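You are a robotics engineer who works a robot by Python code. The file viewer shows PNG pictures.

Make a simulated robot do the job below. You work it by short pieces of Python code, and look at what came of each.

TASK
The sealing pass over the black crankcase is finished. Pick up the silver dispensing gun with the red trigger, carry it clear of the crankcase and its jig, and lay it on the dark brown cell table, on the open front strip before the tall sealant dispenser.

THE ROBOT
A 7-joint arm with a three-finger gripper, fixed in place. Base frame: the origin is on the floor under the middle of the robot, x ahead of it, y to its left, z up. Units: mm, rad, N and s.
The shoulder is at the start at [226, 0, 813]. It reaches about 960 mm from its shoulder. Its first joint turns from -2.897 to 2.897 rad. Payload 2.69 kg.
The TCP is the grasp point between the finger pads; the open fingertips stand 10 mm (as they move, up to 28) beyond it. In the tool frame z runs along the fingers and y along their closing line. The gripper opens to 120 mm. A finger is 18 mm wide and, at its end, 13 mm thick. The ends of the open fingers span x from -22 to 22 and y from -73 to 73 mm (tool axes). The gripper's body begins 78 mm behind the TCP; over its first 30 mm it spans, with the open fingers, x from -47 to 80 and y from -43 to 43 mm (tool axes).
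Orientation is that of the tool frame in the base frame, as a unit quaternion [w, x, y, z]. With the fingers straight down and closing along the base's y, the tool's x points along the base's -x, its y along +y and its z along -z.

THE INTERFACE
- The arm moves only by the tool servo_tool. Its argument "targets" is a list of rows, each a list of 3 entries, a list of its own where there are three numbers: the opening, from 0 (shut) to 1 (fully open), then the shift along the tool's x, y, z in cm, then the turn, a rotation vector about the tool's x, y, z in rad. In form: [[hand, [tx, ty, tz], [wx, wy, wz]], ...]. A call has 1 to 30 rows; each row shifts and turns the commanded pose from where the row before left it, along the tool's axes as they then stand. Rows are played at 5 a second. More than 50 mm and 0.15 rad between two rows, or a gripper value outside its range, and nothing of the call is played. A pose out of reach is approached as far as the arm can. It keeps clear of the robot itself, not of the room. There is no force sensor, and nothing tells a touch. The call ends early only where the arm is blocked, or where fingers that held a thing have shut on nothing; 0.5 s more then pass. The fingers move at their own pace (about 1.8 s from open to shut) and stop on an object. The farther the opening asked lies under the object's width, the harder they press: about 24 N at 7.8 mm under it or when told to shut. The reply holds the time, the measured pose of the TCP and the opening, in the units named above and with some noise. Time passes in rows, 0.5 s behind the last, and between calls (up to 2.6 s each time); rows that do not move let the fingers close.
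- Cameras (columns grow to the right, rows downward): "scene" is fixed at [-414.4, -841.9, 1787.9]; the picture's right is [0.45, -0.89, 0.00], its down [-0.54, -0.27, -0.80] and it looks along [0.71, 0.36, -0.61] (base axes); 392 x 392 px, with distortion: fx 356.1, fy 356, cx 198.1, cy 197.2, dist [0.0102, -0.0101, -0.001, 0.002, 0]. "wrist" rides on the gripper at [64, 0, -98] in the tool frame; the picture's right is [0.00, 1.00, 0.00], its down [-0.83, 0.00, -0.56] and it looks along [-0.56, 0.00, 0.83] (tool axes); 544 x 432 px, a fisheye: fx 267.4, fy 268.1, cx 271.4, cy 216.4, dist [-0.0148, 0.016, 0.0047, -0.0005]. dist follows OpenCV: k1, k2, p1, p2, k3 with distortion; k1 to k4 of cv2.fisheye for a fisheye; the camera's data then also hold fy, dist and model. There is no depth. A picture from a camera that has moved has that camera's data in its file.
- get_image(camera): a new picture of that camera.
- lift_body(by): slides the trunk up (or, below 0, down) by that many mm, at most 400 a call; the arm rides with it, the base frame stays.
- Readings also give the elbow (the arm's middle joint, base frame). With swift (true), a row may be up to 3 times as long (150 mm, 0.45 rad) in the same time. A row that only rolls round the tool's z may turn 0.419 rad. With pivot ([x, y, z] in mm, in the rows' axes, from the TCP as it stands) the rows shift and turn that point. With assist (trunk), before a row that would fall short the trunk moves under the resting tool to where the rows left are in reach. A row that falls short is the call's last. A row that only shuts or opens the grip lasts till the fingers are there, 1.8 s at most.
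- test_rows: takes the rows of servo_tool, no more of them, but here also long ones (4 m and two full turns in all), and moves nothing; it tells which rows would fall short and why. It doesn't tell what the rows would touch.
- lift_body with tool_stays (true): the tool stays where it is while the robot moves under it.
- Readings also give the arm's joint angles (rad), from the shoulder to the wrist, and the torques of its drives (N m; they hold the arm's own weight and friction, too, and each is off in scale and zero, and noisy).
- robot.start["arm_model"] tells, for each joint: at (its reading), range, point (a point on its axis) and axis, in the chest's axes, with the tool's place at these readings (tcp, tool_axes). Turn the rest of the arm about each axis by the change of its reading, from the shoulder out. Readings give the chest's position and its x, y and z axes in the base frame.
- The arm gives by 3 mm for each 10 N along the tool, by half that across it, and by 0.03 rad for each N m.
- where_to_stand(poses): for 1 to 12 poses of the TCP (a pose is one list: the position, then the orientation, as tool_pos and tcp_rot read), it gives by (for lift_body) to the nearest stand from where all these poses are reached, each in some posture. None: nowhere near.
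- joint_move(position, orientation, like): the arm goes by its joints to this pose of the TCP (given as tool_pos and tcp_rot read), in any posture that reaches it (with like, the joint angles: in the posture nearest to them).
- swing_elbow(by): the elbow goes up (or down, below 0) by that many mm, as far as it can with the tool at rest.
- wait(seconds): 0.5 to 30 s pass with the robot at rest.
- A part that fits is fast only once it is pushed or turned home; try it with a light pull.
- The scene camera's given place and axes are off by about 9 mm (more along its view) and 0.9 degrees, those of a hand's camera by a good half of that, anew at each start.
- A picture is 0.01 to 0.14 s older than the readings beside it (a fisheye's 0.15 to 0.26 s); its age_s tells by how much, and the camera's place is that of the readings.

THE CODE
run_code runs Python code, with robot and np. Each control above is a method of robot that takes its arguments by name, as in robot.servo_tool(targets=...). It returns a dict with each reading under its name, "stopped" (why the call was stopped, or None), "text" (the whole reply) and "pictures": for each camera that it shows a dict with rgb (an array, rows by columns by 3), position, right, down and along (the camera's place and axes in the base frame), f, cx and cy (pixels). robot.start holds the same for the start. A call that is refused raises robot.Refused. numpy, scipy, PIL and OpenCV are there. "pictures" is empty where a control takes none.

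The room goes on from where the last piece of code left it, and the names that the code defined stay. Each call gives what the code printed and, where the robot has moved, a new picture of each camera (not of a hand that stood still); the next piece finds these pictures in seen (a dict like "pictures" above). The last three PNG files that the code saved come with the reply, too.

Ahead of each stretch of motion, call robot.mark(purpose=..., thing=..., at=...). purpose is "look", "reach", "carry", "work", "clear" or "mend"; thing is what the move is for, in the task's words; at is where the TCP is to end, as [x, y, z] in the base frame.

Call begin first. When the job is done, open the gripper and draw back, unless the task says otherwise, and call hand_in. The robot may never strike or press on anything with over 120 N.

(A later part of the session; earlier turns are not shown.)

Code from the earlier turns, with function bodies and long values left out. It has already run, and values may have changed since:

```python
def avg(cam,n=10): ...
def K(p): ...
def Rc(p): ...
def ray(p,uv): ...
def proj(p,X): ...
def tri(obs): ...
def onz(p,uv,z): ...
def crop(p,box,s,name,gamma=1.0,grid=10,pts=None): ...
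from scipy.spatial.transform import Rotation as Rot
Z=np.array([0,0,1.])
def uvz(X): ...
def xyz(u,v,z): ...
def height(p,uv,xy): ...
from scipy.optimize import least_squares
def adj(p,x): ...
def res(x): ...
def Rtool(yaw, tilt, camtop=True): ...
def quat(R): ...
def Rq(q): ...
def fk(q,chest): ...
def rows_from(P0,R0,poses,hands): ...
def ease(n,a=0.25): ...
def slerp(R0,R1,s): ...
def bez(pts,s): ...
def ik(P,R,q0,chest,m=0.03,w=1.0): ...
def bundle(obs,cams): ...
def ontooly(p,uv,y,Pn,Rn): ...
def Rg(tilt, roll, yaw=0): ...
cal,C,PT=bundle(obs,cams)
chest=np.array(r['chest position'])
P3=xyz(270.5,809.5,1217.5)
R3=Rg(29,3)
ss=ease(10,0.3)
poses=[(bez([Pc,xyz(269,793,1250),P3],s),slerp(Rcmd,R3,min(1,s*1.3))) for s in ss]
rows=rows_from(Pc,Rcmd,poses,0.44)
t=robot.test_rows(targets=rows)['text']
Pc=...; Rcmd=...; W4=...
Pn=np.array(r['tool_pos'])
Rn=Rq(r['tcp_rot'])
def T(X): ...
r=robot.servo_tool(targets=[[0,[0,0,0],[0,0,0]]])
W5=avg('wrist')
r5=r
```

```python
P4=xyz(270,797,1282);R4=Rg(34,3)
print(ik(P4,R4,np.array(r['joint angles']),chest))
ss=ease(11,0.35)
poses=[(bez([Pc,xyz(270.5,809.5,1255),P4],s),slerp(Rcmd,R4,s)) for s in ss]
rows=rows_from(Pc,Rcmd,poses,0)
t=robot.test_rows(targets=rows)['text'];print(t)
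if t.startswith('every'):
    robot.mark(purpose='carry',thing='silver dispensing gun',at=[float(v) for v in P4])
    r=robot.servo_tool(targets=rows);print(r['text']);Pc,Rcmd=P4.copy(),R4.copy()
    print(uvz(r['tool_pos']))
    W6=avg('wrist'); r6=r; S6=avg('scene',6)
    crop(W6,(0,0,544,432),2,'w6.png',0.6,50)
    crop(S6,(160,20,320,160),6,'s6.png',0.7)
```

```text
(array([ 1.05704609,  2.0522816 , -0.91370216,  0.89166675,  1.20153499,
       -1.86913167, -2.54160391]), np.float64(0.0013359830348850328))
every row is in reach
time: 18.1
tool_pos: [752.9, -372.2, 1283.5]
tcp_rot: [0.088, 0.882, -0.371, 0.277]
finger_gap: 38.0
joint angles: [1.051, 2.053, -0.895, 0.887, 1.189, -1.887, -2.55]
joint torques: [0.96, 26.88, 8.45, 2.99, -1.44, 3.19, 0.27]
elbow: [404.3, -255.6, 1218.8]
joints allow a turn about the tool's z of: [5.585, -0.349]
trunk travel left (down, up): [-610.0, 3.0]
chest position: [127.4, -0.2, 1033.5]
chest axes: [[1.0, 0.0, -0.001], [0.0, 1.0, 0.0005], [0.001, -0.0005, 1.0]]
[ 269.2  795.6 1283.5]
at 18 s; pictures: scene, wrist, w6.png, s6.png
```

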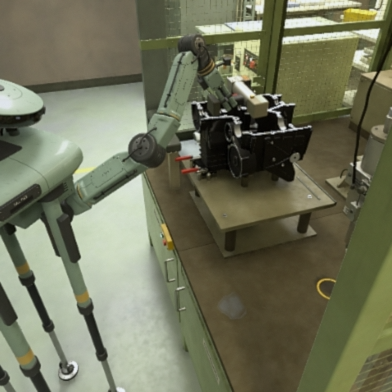

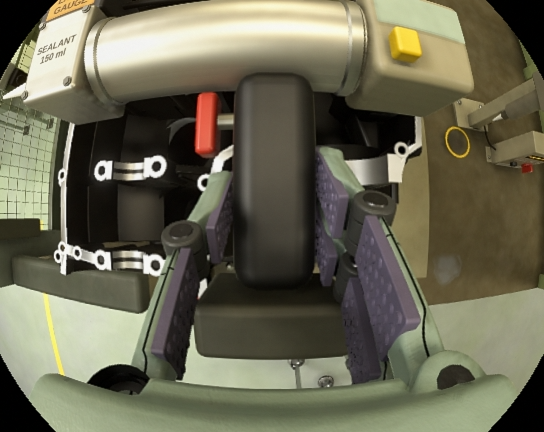

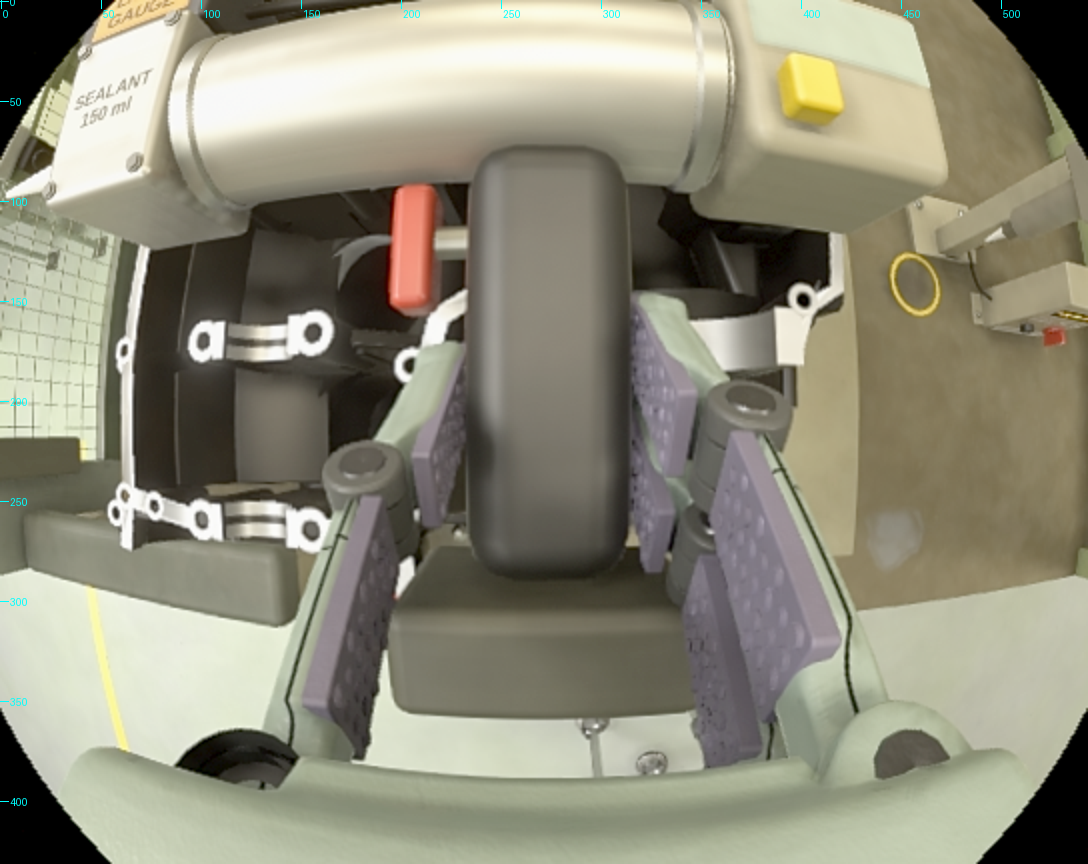

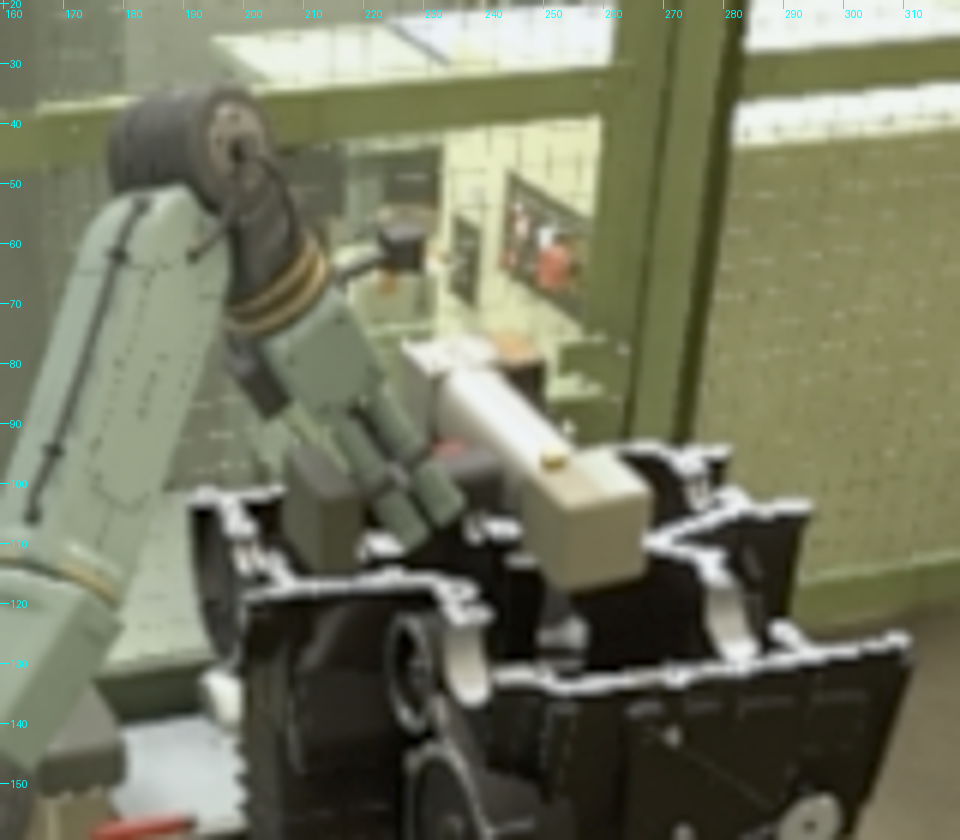

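```python
def toolcam(W,rr):
    c=adj(W,cal[6:12]);Pn=np.array(rr['tool_pos']);Rn=Rq(rr['tcp_rot']);q=dict(c)
    q['position']=Rn.T@(c['position']-Pn)
    for k in ('right','down','along'): q[k]=Rn.T@c[k]
    return q
T5=toolcam(W5,r5);T6=toolcam(W6,r6);print(T5['position'],T6['position'])
P5_,R5_=np.array(r5['tool_pos']),Rq(r5['tcp_rot'])
gn=['sc_nl','sc_nr','sc_fr','yellow','trig_end','rear_near_top','rear_bot_r','rear_bot_l','head_bot_l','head_bot_r','butt_l_top','butt_l_top_in']
G5={n:R5_.T@(PT[n]-P5_) for n in gn}
uv5=dict(sc_nl=(17,99.5),sc_nr=(59,84.5),sc_fr=(74,3),yellow=(415.5,43),trig_end=(204,153),rear_near_top=(481,93),rear_bot_r=(433,112.5),rear_bot_l=(350,102),head_bot_l=(72,121),head_bot_r=(120,112),butt_l_top=(198,354),butt_l_top_in=(195,311))
uv6=dict(sc_nl=(25,95),sc_nr=(67.5,81),sc_fr=(86,8.5),yellow=(407.5,42.5),trig_end=(205,153),rear_near_top=(473.5,89),rear_bot_r=(424,113),rear_bot_l=(346,107),head_bot_l=(76,124),head_bot_r=(125,116.5),butt_l_top=(197,356),butt_l_top_in=(194,310))
def fitpose(Tc,uvs):
    off={n:np.array(uv5[n])-proj(T5,G5[n]) for n in gn}
    def f(x):
        Rr=Rot.from_rotvec(x[:3]).as_matrix()
        return np.concatenate([proj(T5,Rr@G5[n]+x[3:])+off[n]-uvs[n] for n in uvs])
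    s=least_squares(f,np.zeros(6),loss='soft_l1');print(np.degrees(s.x[:3]).round(2),s.x[3:].round(1),np.abs(s.fun).max().round(1));return s.x
print({n:(np.array(uv5[n])-proj(T5,G5[n])).round(1) for n in gn})
x6=fitpose(T6,uv6)
C['W6']=adj(W6,cal[6:12])
print('disp label',tri([(C['S'],(346,209)),(C['W2'],(502.5,127.5))]))
for a,b in [((346,209),(502.5,127.5)),((350,163),(507,54)),((345,250),(458.5,156))]:
    X,e=tri([(C['S'],a),(C['W2'],b)]);print(uvz(X),e)
print('plate corner',uvz(onz(C['S'],(221.5,228.5),930)))
crop(W6,(0,0,272,216),4,'a.png',0.9,10)
crop(W6,(272,0,544,216),4,'b.png',0.8,10)
```

```text
[ 6.36456371e+01 -3.54390887e-02 -9.90784806e+01] [ 65.51150706  -1.17522091 -99.96299129]
{'sc_nl': array([0.7, 4.7]), 'sc_nr': array([0.7, 4.5]), 'sc_fr': array([-0.7,  2.2]), 'yellow': array([1.9, 5.4]), 'trig_end': array([2.5, 2.6]), 'rear_near_top': array([0.1, 3.7]), 'rear_bot_r': array([3.5, 1.2]), 'rear_bot_l': array([2. , 2.5]), 'head_bot_l': array([-0.4,  3.1]), 'head_bot_r': array([0.8, 3.6]), 'butt_l_top': array([0.4, 2. ]), 'butt_l_top_in': array([2.5, 8.8])}
[ 0.52 -5.48 -0.05] [1.9 0.8 0.7] 4.3
disp label (array([ 530.2, -869.2, 1110.7]), [array([-0.1,  0.1]), array([ 0. , -0.2])])
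[-239.7  989.5 1110.7] [array([-0.1,  0.1]), array([ 0. , -0.2])]
[-165.2 1035.2 1246.1] [array([ 4.6, -7.4]), array([-1.1, 11.6])]
[-243.2 1036.4  920.3] [array([-1.2,  0.9]), array([ 0.2, -1.6])]
plate corner [-19.  684.1 930. ]
at 18 s; pictures: a.png, b.png
```

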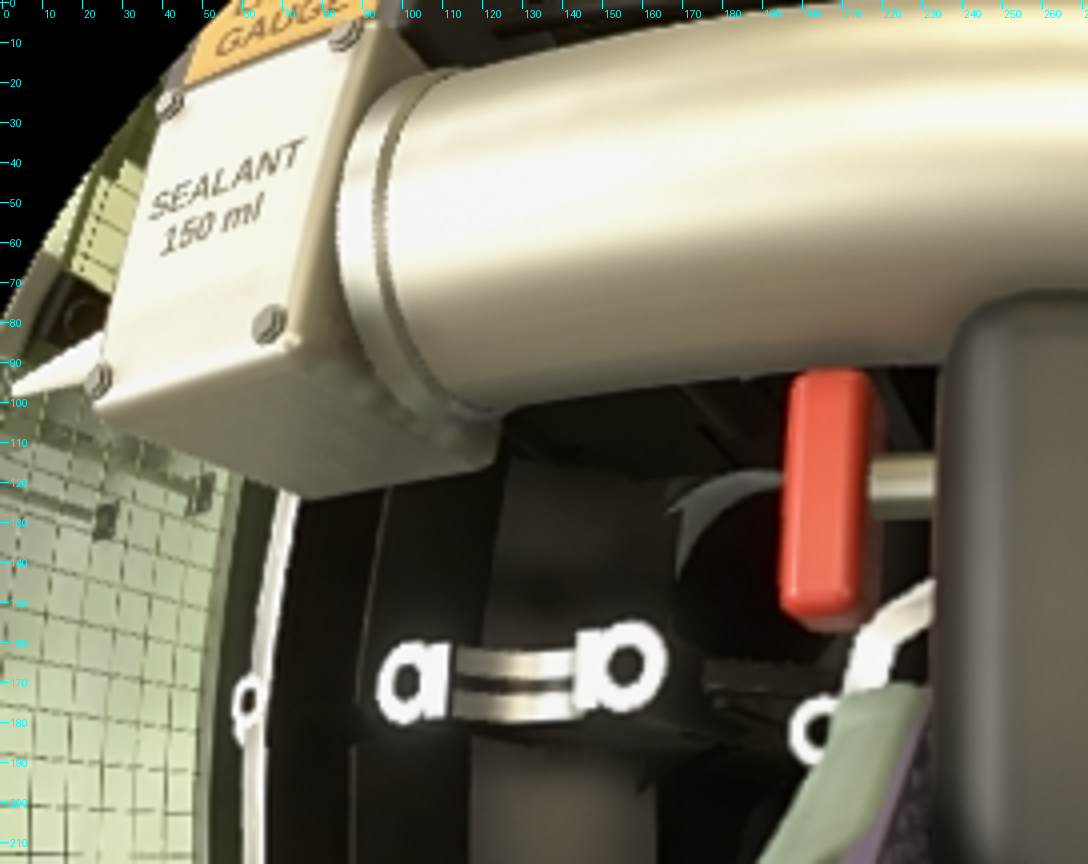

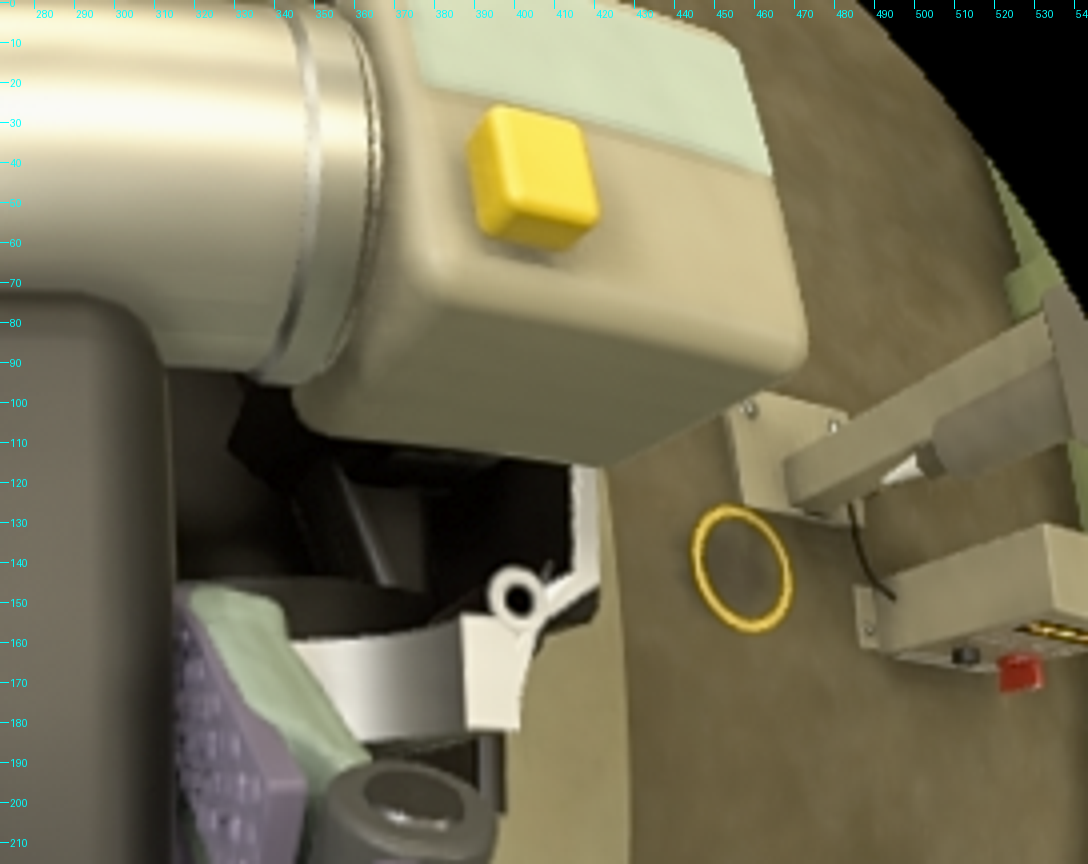

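```python
from scipy.interpolate import BSpline
def spline(pts,n,a=0.25):
    pts=np.array(pts,float);k=3;m=len(pts)
    kn=np.r_[[0]*k,np.linspace(0,1,m-k+1),[1]*k];sp=BSpline(kn,pts,k)
    tt=np.linspace(0,1,2000);X=sp(tt);L=np.r_[0,np.cumsum(np.linalg.norm(np.diff(X,axis=0),axis=1))]
    ss=ease(n,a);return [sp(np.interp(s*L[-1],L,tt)) for s in ss],ss,L[-1]
P7=xyz(-300,678,835);R7=Rg(31,0)
pts,ss,L=spline([Pc,xyz(215,705,1295),xyz(0,650,1280),xyz(-270,655,1170),xyz(-305,676,1000),P7],30,0.27)
poses=[(p_,Rg(34+6*np.sin(np.pi*min(1,s*1.5))-3*s,3*(1-s))) for p_,s in zip(pts,ss)]
rows=rows_from(Pc,Rcmd,poses,0)
print(L,max(np.linalg.norm(x[1]) for x in rows))
q=np.array(r['joint angles'])
for p_,R_ in poses[1::2]:
    q,e=ik(p_,R_,q,chest);print(uvz(p_),q.round(2),round(e,1),uvz(fk(q,chest)[2][3]))
print(robot.test_rows(targets=rows)['text'])
```

```text
906.9422898848032 3.8215656013620394
[ 259.8  781.5 1284.1] [ 1.11  2.03 -0.86  0.99  1.2  -1.91 -2.51] 0.0 [  85.2  464.2 1213.4]
[ 235.5  753.3 1287.1] [ 1.22  1.99 -0.8   1.16  1.23 -1.95 -2.45] 0.0 [  50.2  458.7 1204.5]
[ 190.9  719.1 1288.3] [ 1.38  1.96 -0.73  1.33  1.31 -1.98 -2.42] 0.0 [-6.0000e-01  4.3980e+02  1.1962e+03]
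[ 124.1  689.1 1284.2] [ 1.57  1.91 -0.66  1.47  1.38 -1.98 -2.45] 0.0 [ -56.9  408.6 1181.1]
[  50.7  671.  1273.8] [ 1.71  1.84 -0.6   1.52  1.4  -1.98 -2.56] 0.0 [ -99.9  378.3 1157.8]
[ -23.3  660.9 1257.6] [ 1.83  1.77 -0.56  1.51  1.4  -1.97 -2.7 ] 0.0 [-130.1  351.  1134. ]
[ -95.9  655.7 1234.4] [ 1.91  1.71 -0.56  1.45  1.38 -1.96 -2.87] 0.0 [-150.3  327.3 1113.6]
[-164.8  655.1 1201.5] [ 2.12  1.77 -0.78  1.4   1.57 -1.75 -2.97] 9.8 [-172.8  265.  1128.8]
[-225.1  658.5 1155.1] [ 2.2   1.73 -0.9   1.42  1.57 -1.66 -2.97] 40.6 [-183.5  240.4 1113.9]
[-268.4  664.8 1092.8] [ 2.28  1.71 -1.06  1.46  1.57 -1.51 -2.97] 59.7 [-190.7  217.9 1101. ]
[-290.8  670.9 1020.2] [ 2.34  1.7  -1.25  1.51  1.57 -1.32 -2.97] 65.5 [-195.   199.1 1092.1]
[-299.2  675.   947.4] [ 2.37  1.71 -1.45  1.55  1.57 -1.13 -2.97] 64.0 [-196.3  189.7 1089.2]
[-300.8  676.9  891.1] [ 2.37  1.73 -1.6   1.57  1.57 -0.97 -2.97] 60.4 [-196.4  189.7 1088.9]
[-300.5  677.7  853.6] [ 2.36  1.74 -1.71  1.57  1.57 -0.88 -2.97] 57.4 [-196.1  193.5 1088.3]
[-300.  678.  835.] [ 2.35  1.74 -1.76  1.57  1.57 -0.83 -2.97] 55.7 [-196.   196.4 1087.6]
would fall short: row 16, 17, 18, 19, 20, 21, 22, 23, 28, 29, 30 (row 16: joint 7 at its end (1 is at the shoulder); short by 8.0 mm and 0.0 rad; another posture of the arm reaches the last pose; with assist the robot looks for a place from which the rows are in reach)
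at 18 s; pictures: scene, wrist
```

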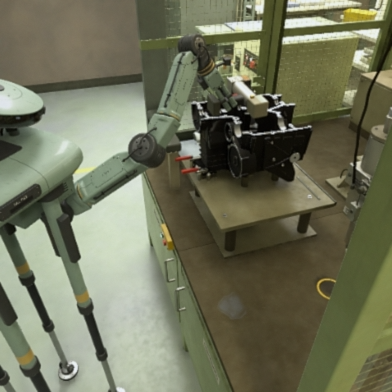

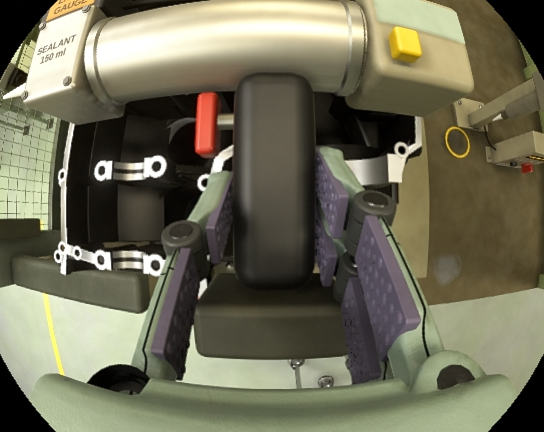

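```python
for yaw in (-20,-25,-30):
    P7=xyz(-275,668,830)
    pts,ss,L=spline([Pc,xyz(215,700,1298),xyz(0,635,1290),xyz(-255,635,1190),xyz(-280,664,1000),P7],30,0.27)
    def sm(x): x=np.clip(x,0,1); return x*x*(3-2*x)
    poses=[(p_,Rg(34+7*np.sin(np.pi*min(1,s*1.4))-3*s,3*(1-s),yaw*sm((s-0.1)/0.6))) for p_,s in zip(pts,ss)]
    rows=rows_from(Pc,Rcmd,poses,0)
    print(yaw,L,max(np.linalg.norm(x[1]) for x in rows))
    q=np.array(r['joint angles'])
    for p_,R_ in poses[2::3]:
        q,e=ik(p_,R_,q,chest);print(uvz(p_),q.round(2),round(e,1),uvz(fk(q,chest)[2][3]))
    print(robot.test_rows(targets=rows)['text'])
for a,b in [((354,203),(532,116)),((353,187),(530,105))]:
    X,e=tri([(C['S'],a),(C['W2'],b)]);print(uvz(X),e)
```

```text
-20 914.5471793527664 3.8535453737943306
[ 250.6  767.9 1286.5] [ 1.16  2.01 -0.83  1.07  1.21 -1.93 -2.48] 0.0 [  69.6  462.1 1209.8]
[ 193.5  715.3 1291.7] [ 1.38  1.97 -0.73  1.34  1.32 -1.98 -2.41] 0.0 [-5.0000e-01  4.3810e+02  1.1992e+03]
[  91.4  669.2 1287.2] [ 1.67  1.91 -0.64  1.53  1.42 -1.98 -2.43] 0.0 [ -81.   385.1 1181.5]
[ -20.2  646.4 1268.6] [ 1.87  1.82 -0.6   1.56  1.4  -1.98 -2.54] 0.0 [-132.1  336.8 1152.4]
[-128.8  637.8 1230.8] [ 2.    1.74 -0.62  1.52  1.33 -1.95 -2.67] 0.0 [-162.   299.3 1121.1]
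[-218.4  642.2 1159.6] [ 2.08  1.63 -0.7   1.45  1.25 -1.88 -2.8 ] 0.0 [-178.5  278.2 1080.8]
[-263.2  654.3 1054.8] [ 2.13  1.47 -0.81  1.46  1.16 -1.78 -2.88] 0.0 [-185.5  265.8 1020.2]
[-275.2  663.4  943.3] [ 2.18  1.28 -0.92  1.54  1.05 -1.65 -2.91] 0.0 [-180.6  248.   950. ]
[-275.8  667.   865.3] [ 2.22  1.15 -1.01  1.57  0.97 -1.55 -2.93] 0.0 [-169.2  235.9  904.9]
[-275.  668.  830.] [ 2.23  1.1  -1.05  1.58  0.92 -1.51 -2.94] 0.0 [-162.3  230.8  885.8]
would fall short: row 25, 26, 27, 28, 29, 30 (row 25: the arm would meet the robot's body; short by 6.0 mm and 0.0 rad; another posture of the arm reaches the last pose; with assist the robot looks for a place from which the rows are in reach)
-25 914.5471793527664 3.853545373794331
[ 250.6  767.9 1286.5] [ 1.16  2.01 -0.83  1.07  1.21 -1.93 -2.48] 0.0 [  69.6  462.1 1209.8]
[ 193.5  715.3 1291.7] [ 1.38  1.97 -0.73  1.34  1.32 -1.98 -2.41] 0.0 [-5.0000e-01  4.3810e+02  1.1992e+03]
[  91.4  669.2 1287.2] [ 1.67  1.92 -0.65  1.53  1.42 -1.98 -2.42] 0.0 [ -80.7  384.4 1183. ]
[ -20.2  646.4 1268.6] [ 1.87  1.84 -0.61  1.57  1.39 -1.98 -2.5 ] 0.0 [-131.6  335.1 1156.3]
[-128.8  637.8 1230.8] [ 2.01  1.75 -0.64  1.53  1.32 -1.95 -2.61] 0.0 [-161.3  297.7 1126.2]
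[-218.4  642.2 1159.6] [ 2.09  1.64 -0.73  1.46  1.23 -1.88 -2.72] 0.0 [-178.2  276.9 1085.9]
[-263.2  654.3 1054.8] [ 2.13  1.48 -0.84  1.48  1.14 -1.77 -2.78] 0.0 [-186.1  264.5 1025.2]
[-275.2  663.4  943.3] [ 2.19  1.3  -0.96  1.56  1.03 -1.64 -2.8 ] 0.0 [-182.2  246.8  955.5]
[-275.8  667.   865.3] [ 2.22  1.17 -1.04  1.59  0.94 -1.55 -2.82] 0.0 [-171.7  234.8  910.6]
[-275.  668.  830.] [ 2.24  1.12 -1.08  1.59  0.9  -1.5  -2.82] 0.0 [-165.1  229.8  891.7]
every row is in reach
-30 914.5471793527664 3.853545373794331
[ 250.6  767.9 1286.5] [ 1.16  2.01 -0.83  1.07  1.21 -1.93 -2.48] 0.0 [  69.6  462.1 1209.8]
[ 193.5  715.3 1291.7] [ 1.38  1.97 -0.73  1.34  1.32 -1.98 -2.41] 0.0 [-5.0000e-01  4.3810e+02  1.1993e+03]
[  91.4  669.2 1287.2] [ 1.67  1.92 -0.65  1.53  1.42 -1.98 -2.41] 0.0 [ -80.5  383.7 1184.6]
[ -20.2  646.4 1268.6] [ 1.88  1.85 -0.63  1.57  1.39 -1.98 -2.46] 0.0 [-130.9  333.3 1160.5]
[-128.8  637.8 1230.8] [ 2.01  1.77 -0.67  1.53  1.31 -1.95 -2.55] 0.0 [-160.2  296.3 1131.9]
[-218.4  642.2 1159.6] [ 2.09  1.66 -0.76  1.47  1.21 -1.88 -2.63] 0.0 [-177.5  276.2 1091.9]
[-263.2  654.3 1054.8] [ 2.14  1.5  -0.87  1.49  1.13 -1.78 -2.68] 0.0 [-186.3  264.  1031.2]
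[-275.2  663.4  943.3] [ 2.19  1.32 -0.99  1.57  1.01 -1.64 -2.69] 0.0 [-183.8  246.5  962.2]
[-275.8  667.   865.3] [ 2.22  1.2  -1.08  1.6   0.92 -1.55 -2.7 ] 0.0 [-174.2  234.7  917.6]
[-275.  668.  830.] [ 2.24  1.14 -1.12  1.61  0.88 -1.5  -2.71] 0.0 [-168.1  229.8  898.7]
every row is in reach
[-280.2  972.4 1175.8] [array([ 1.9, -2. ]), array([-0.5,  3.2])]
[-248.8  980.3 1203.4] [array([ 0.6, -0.7]), array([-0.2,  1.2])]
at 18 s; pictures: scene, wrist
```

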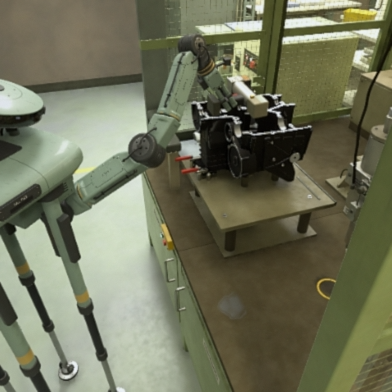

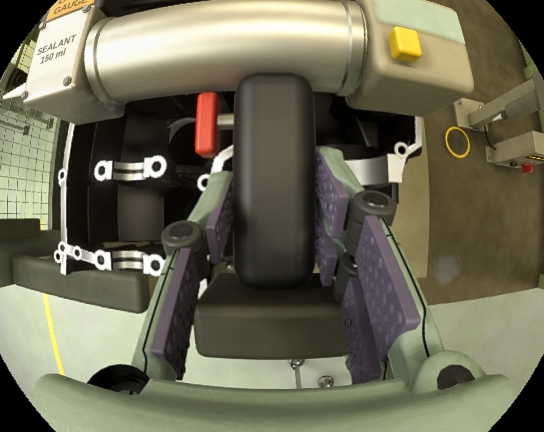

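```python
Rr=Rot.from_rotvec(x6[:3]).as_matrix()
def totool(p): return Rr@(R5_.T@(xyz(*p)-P5_))+x6[3:]
hull=np.array([totool(p) for p in [(480,898,1226),(415,872,1192),(425,962,1198),(425,960,1250),(368,962,1196),(168,930,1182),(168,872,1180),(236,748,1175),(306,748,1178),(290,900,1187),(370,872,1190),(230,872,1182)]])
boxes={'crank_back':((115,540),(805,1150),(900,1196)),'crank_front':((290,540),(720,850),(900,1196)),'plate':((-22,510),(682,1150),(740,935)),'disp':((-400,-170),(930,1200),(740,1700)),'ctrl':((-620,-360),(935,1100),(740,1050)),'clamps':((290,420),(625,720),(930,1000))}
for n,b in boxes.items():
    b=np.array(b);d=[min(np.linalg.norm(np.maximum(0,np.maximum(b[:,0]-uvz(p_+R_@h),uvz(p_+R_@h)-b[:,1]))) for h in hull) for p_,R_ in poses];print(n,round(min(d)),np.argmin(d))
print([uvz(poses[-1][0]+poses[-1][1]@h) for h in hull])
tp=poses[1::2]+[(xyz(-275,668,770),poses[-1][1])]
print(robot.test_rows(targets=rows_from(Pc,Rcmd,tp,0))['text'])
```

```text
crank_back 48 0
crank_front 47 0
plate 117 29
disp 52 29
ctrl 126 27
clamps 243 0
[array([-139. ,  850.2,  823. ]), array([-182.7,  793.1,  793.4]), array([-218.8,  876.4,  793.7]), array([-217.3,  878.4,  845.7]), array([-268.2,  848. ,  794.2]), array([-426. ,  720.2,  790.9]), array([-397.1,  669.8,  792.3]), array([-276.5,  595.8,  791.6]), array([-215.8,  630.7,  791.5]), array([-305.1,  755. ,  792.3]), array([-221.8,  770.6,  793.4]), array([-343.3,  700.7,  791.6])]
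every row is in reach
at 18 s; pictures: scene, wrist
```

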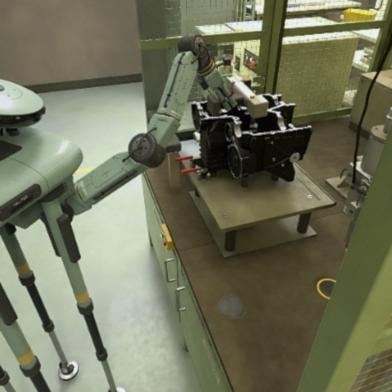

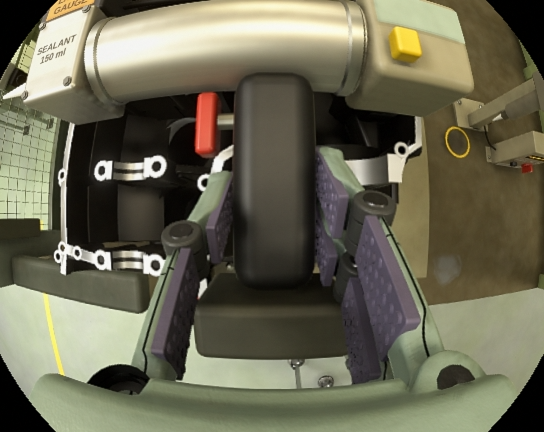

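```python
robot.mark(purpose='carry',thing='silver dispensing gun',at=[float(v) for v in P7])
r=robot.servo_tool(targets=rows);print(r['text']);Pc,Rcmd=poses[-1]
print(uvz(r['tool_pos']))
W7=avg('wrist'); r7=r; S7=avg('scene',8)
crop(W7,(0,0,544,432),2,'w7.png',0.8,50)
crop(S7,(170,200,350,380),6,'s7.png',0.7)
```

```text
time: 25.4
tool_pos: [276.6, -666.0, 830.7]
tcp_rot: [0.163, 0.764, -0.587, 0.212]
finger_gap: 38.0
joint angles: [2.061, 0.929, -0.771, 1.614, 0.614, -1.689, -2.899]
joint torques: [1.38, 25.95, 9.55, 11.56, -0.56, 3.26, 0.24]
elbow: [105.0, -280.4, 839.9]
joints allow a turn about the tool's z of: [6.283, 0.0]
trunk travel left (down, up): [-610.0, 3.0]
chest position: [127.0, -0.5, 1033.7]
chest axes: [[1.0, 0.0, -0.0004], [0.0, 1.0, 0.001], [0.0004, -0.001, 1.0]]
[-275.3  666.5  830.7]
at 25 s; pictures: scene, wrist, w7.png, s7.png
```

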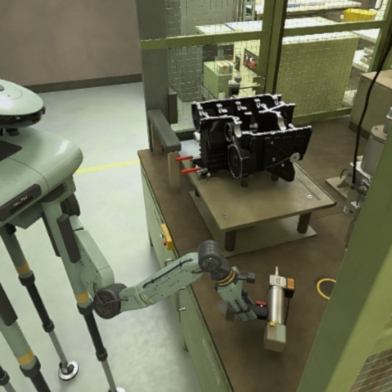

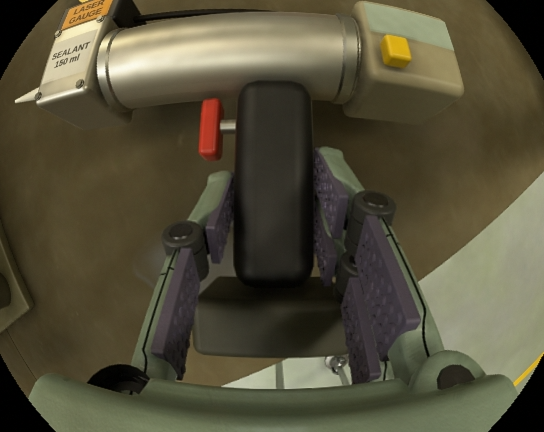

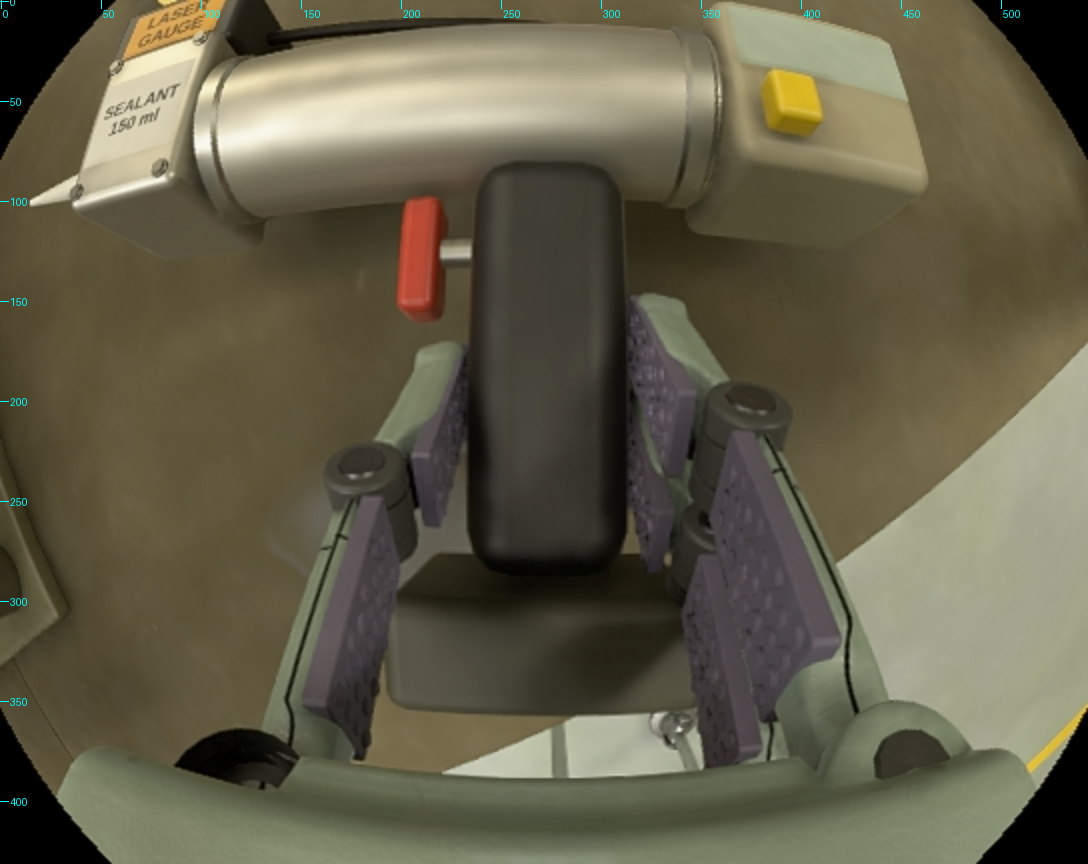

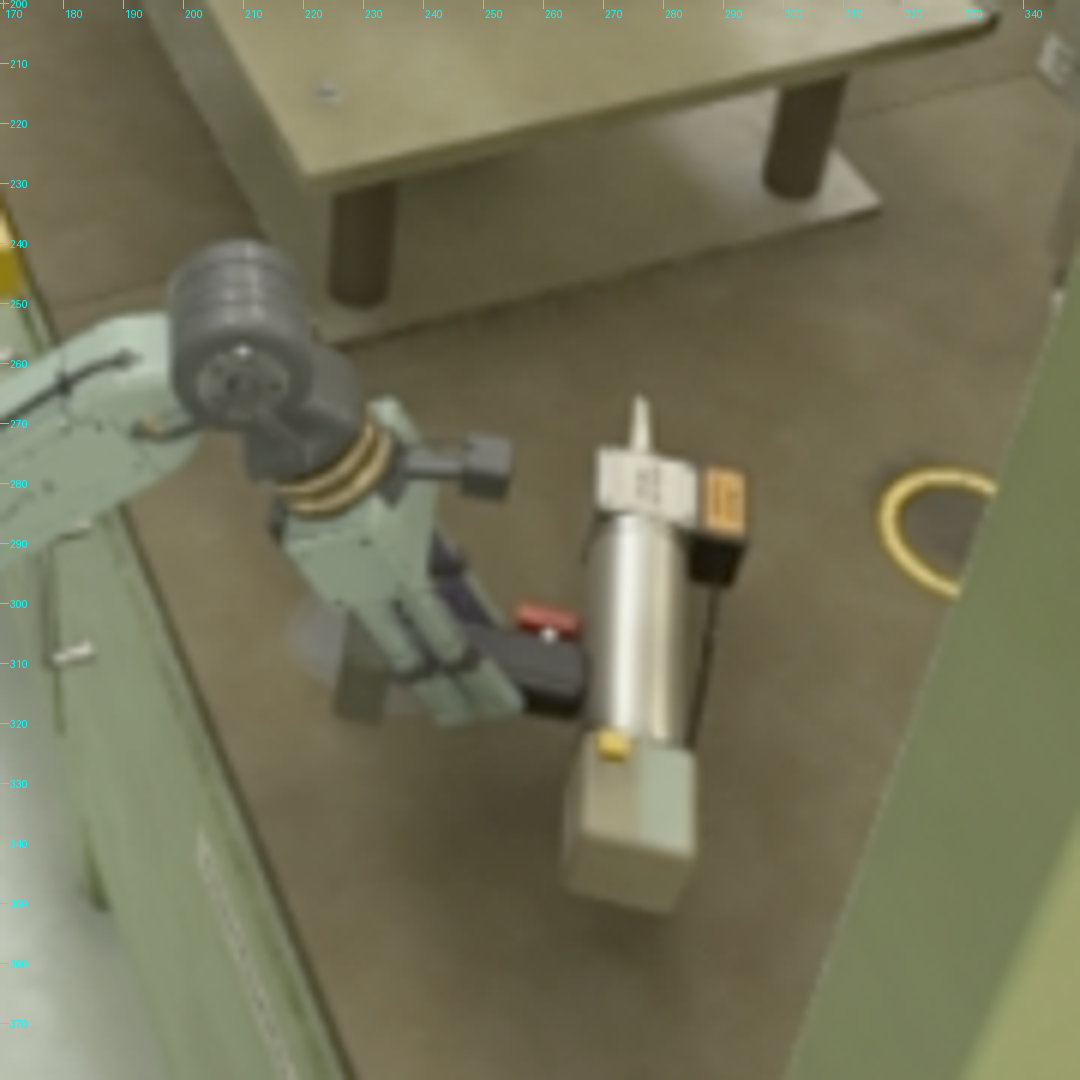

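```python
uv7=dict(sc_nl=(38,95.5),sc_nr=(80,83),sc_fr=(100.5,18.5),yellow=(397.5,48),trig_end=(208.5,155),rear_near_top=(464.5,94.5),rear_bot_r=(418,124),rear_bot_l=(343,116),head_bot_l=(83,130),head_bot_r=(131,122),butt_l_top=(194,354),butt_l_top_in=(193,305))
x7=fitpose(None,uv7)
C['W7']=adj(W7,cal[6:12])
Pn=np.array(r['tool_pos']);Rn=Rq(r['tcp_rot'])
Rr=Rot.from_rotvec(x7[:3]).as_matrix()
hp=[(480,898,1226),(415,872,1192),(425,962,1198),(368,962,1196),(168,930,1182),(168,872,1180),(236,748,1175),(306,748,1178),(290,900,1187),(370,872,1190),(230,872,1182)]
hull=np.array([Rr@(R5_.T@(xyz(*p)-P5_))+x7[3:] for p in hp])
print([uvz(Pn+Rn@h) for h in hull]); print('fingertip',uvz(Pn+Rn@[-22,25,28]))
for n,a in dict(yellow=(271.8,323),rear_near_top=(266,338.5)).items():
    X,e=tri([(C['S'],a),(C['W7'],uv7[n])]);print(n,uvz(X),e,uvz(Pn+Rn@(Rr@G5[n]+x7[3:])))
X,e=tri([(C['S'],(224,257)),(C['W1'],(34,81)),(C['W7'],(32.5,306))]);print('jb1',uvz(X),e)
for z in (735,745):
    print(z,[uvz(onz(C['W7'],uv,z))[:2] for uv in [(543,171),(480,231),(420,280),(283,359),(223,386)]])
    print('  W6',[uvz(onz(C['W6'],uv,z))[:2] for uv in [(432,305),(530,289)]],'W3',[uvz(onz(C['W3'],uv,z))[:2] for uv in [(447,300),(530,287),(345,309)]],'S',[uvz(onz(C['S'],uv,z))[:2] for uv in [(191,286),(228.5,379)]])
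crop(W7,(400,150,544,300),6,'a.png',0.8,10)
crop(W6,(400,240,544,330),6,'b.png',0.8,10)
```

```text
[  0.28 -10.69   0.32] [0.5 0.7 3.9] 4.8
[array([-140.5,  849.5,  812.1]), array([-182.6,  789.7,  785.3]), array([-219.1,  872.4,  777.4]), array([-268.4,  843.7,  778. ]), array([-424.9,  714.3,  777.8]), array([-395.8,  664.6,  784.5]), array([-274.8,  592. ,  794.9]), array([-214.3,  627.4,  794.7]), array([-304.5,  750.4,  781.8]), array([-221.4,  767. ,  785.3]), array([-342.2,  695.8,  783.7])]
fingertip [-294.8  650.2  795.4]
yellow [-369.2  709.4  843.7] [array([ 0., -0.]), array([0., 0.])] [-366.   705.9  847.7]
rear_near_top [-404.1  673.4  834.2] [array([ 0.1, -0. ]), array([0.1, 0.3])] [-399.4  672.4  837.8]
jb1 [  9.5 711.7 747.6] [array([-0.7, -0.4]), array([-0.5,  0.1]), array([ 1. , -2.2])]
735 [array([-601.4,  542.3]), array([-452. ,  543.6]), array([-363.7,  542.7]), array([-216.3,  544.5]), array([-148.1,  542.5])]
  W6 [array([-173.8,  542.2]), array([-645.1,  540.7])] W3 [array([-221.8,  546.5]), array([-628.8,  541.8]), array([ 99.1, 546.8])] S [array([-78. , 548.8]), array([-434.6,  548.3])]
745 [array([-586.3,  548.4]), array([-443.9,  549.6]), array([-359.6,  548.8]), array([-219.1,  550.4]), array([-154. ,  548.6])]
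  W6 [array([-167.3,  546. ]), array([-631.4,  544.5])] W3 [array([-214.6,  549.8]), array([-615.5,  545.2]), array([101.4, 550.1])] S [array([-85.7, 546.5]), array([-438.8,  545.9])]
at 25 s; pictures: a.png, b.png
```

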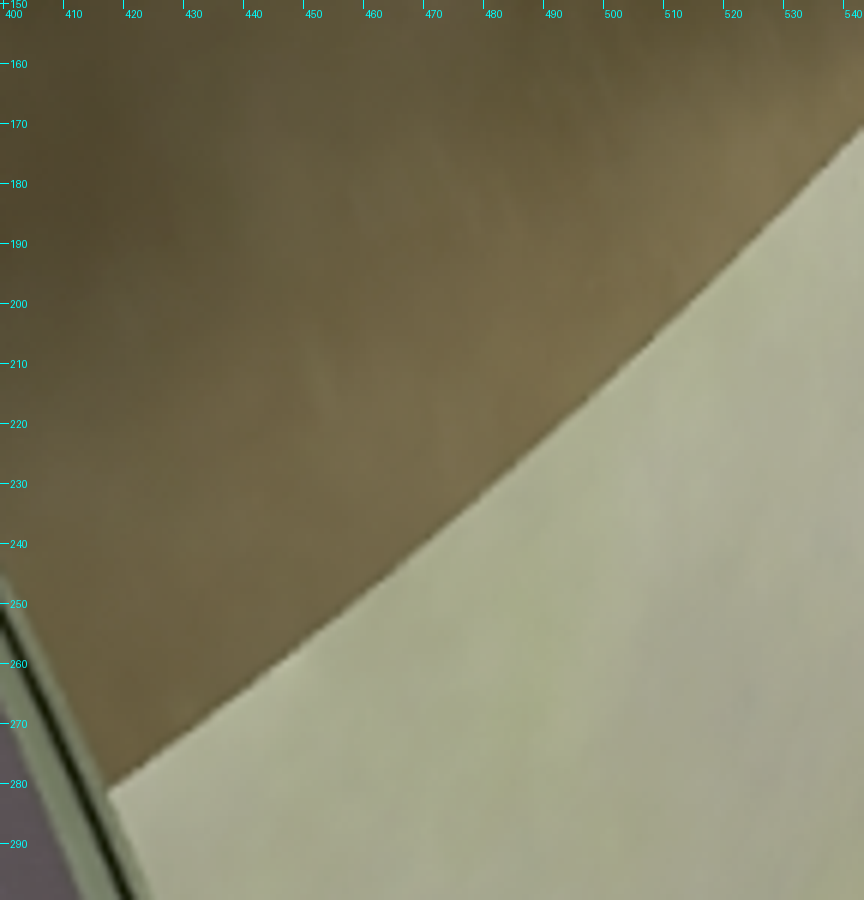

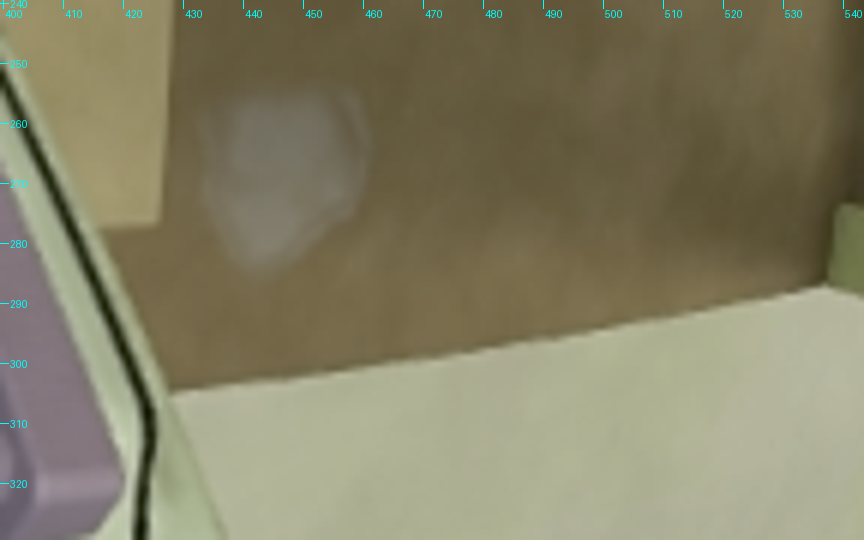

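```python
P8=xyz(-275,668,780);R8=Rg(35,0,-30)
print([uvz(P8+R8@h)[2] for h in hull],uvz(P8+R8@[-22,25,28]))
ss=np.array([.06,.2,.38,.56,.71,.82,.9,.95,.98,1.])
poses=[(Pc+(P8-Pc)*s,slerp(Rcmd,R8,min(1,s/0.75))) for s in ss]
rows=rows_from(Pc,Rcmd,poses,0)
t=robot.test_rows(targets=rows)['text'];print(t)
if t.startswith('every'):
    robot.mark(purpose='carry',thing='silver dispensing gun',at=[float(v) for v in P8])
    r=robot.servo_tool(targets=rows);print(r['text']);Pc,Rcmd=poses[-1]
    print(uvz(r['tool_pos']))
    W8=avg('wrist'); r8=r; S8=avg('scene',8)
    crop(W8,(0,0,544,432),2,'w8.png',0.8,50)
    crop(S8,(170,200,350,380),6,'s8.png',0.7)
```

```text
[np.float64(767.8), np.float64(738.9), np.float64(737.3), np.float64(737.8), np.float64(735.3), np.float64(737.9), np.float64(739.8), np.float64(739.6), np.float64(737.2), np.float64(738.9), np.float64(737.1)] [-295.7  653.8  744.4]
every row is in reach
time: 27.5
tool_pos: [276.0, -666.8, 784.1]
tcp_rot: [0.187, 0.754, -0.58, 0.243]
finger_gap: 38.0
joint angles: [2.077, 0.771, -0.754, 1.662, 0.496, -1.567, -2.965]
joint torques: [-0.05, 22.33, 7.07, 9.45, 0.3, 1.65, 0.34]
elbow: [114.0, -244.7, 792.9]
joints allow a turn about the tool's z of: [6.283, 0.0]
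trunk travel left (down, up): [-610.0, 3.0]
chest position: [126.6, -1.5, 1033.9]
chest axes: [[1.0, 0.0, -0.0003], [0.0, 1.0, 0.0005], [0.0003, -0.0005, 1.0]]
[-276.3  666.7  784.1]
at 28 s; pictures: scene, wrist, w8.png, s8.png
```

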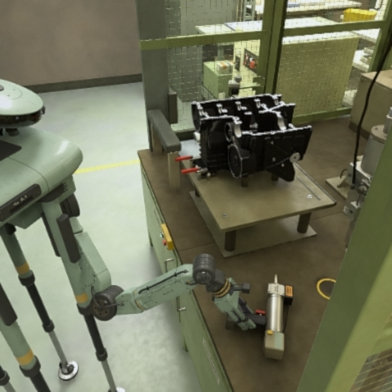

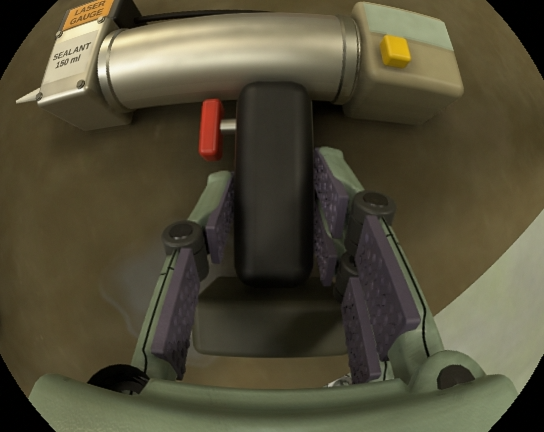

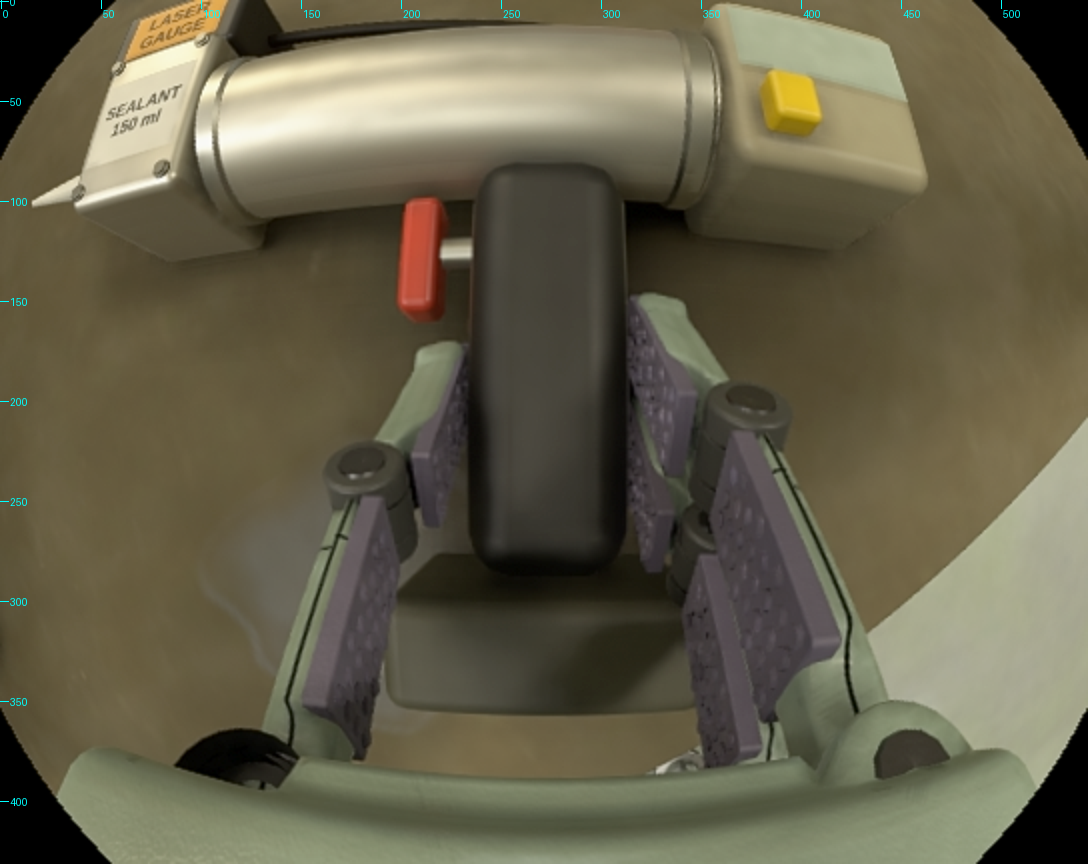

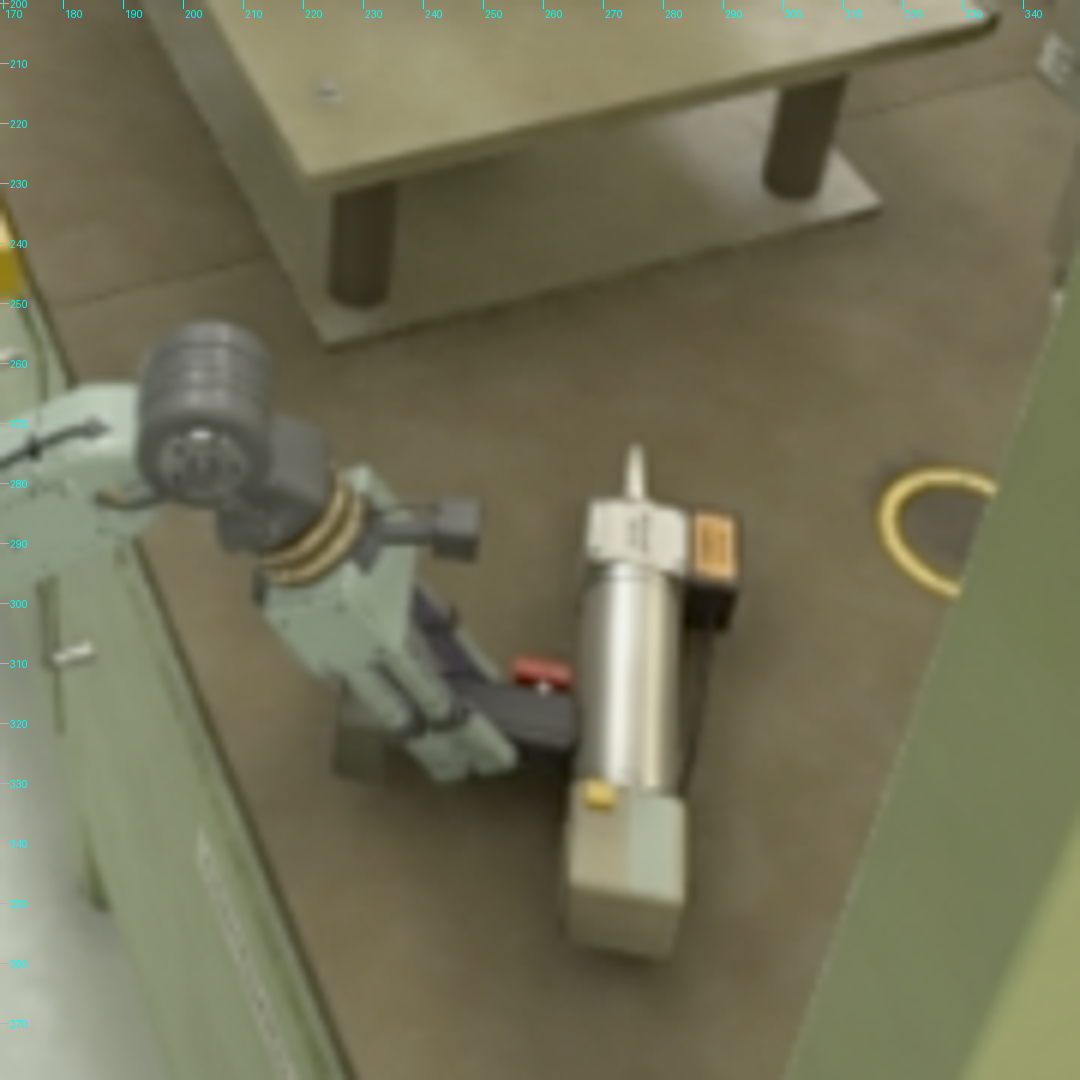

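```python
zt=Rcmd[:,2]
P9=Pc-zt*90+Z*85;R9=Rg(33,0,-33)
ss=ease(11,0.35)
poses=[(bez([Pc,Pc-zt*85,P9],s),slerp(Rcmd,R9,sm((s-0.3)/0.7))) for s in ss]
rows=[[0.62,[0,0,0],[0,0,0]]]+rows_from(Pc,Rcmd,poses,[0.62+0.38*s for s in ss])
rows[-1][0]=1.0
t=robot.test_rows(targets=rows)['text'];print(t,uvz(P9))
if t.startswith('every'):
    robot.mark(purpose='clear',thing='silver dispensing gun',at=[float(v) for v in P9])
    r=robot.servo_tool(targets=rows);print(r['text']);Pc,Rcmd=poses[-1]
    print(uvz(r['tool_pos']))
    W9=avg('wrist'); S9=avg('scene',8)
    crop(W9,(0,0,544,432),2,'w9.png',0.8,50)
    crop(S9,(130,70,392,392),4,'s9.png',0.8,20)
```

```text
every row is in reach [-249.2  623.3  938.7]
time: 31.5
tool_pos: [265.2, -617.1, 938.1]
tcp_rot: [0.18, 0.746, -0.602, 0.221]
finger_gap: 118.9
joint angles: [2.054, 1.014, -0.653, 1.808, 0.663, -1.937, -2.798]
joint torques: [1.43, 18.72, 5.58, 4.94, -0.36, 0.88, 0.03]
elbow: [95.7, -294.6, 866.8]
joints allow a turn about the tool's z of: [5.934, 0.0]
trunk travel left (down, up): [-610.0, 3.0]
chest position: [126.4, -1.1, 1034.0]
chest axes: [[1.0, 0.0, 0.0], [0.0, 1.0, 0.0], [0.0, 0.0, 1.0]]
[-248.8  623.9  938.1]
at 32 s; pictures: scene, wrist, w9.png, s9.png
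```

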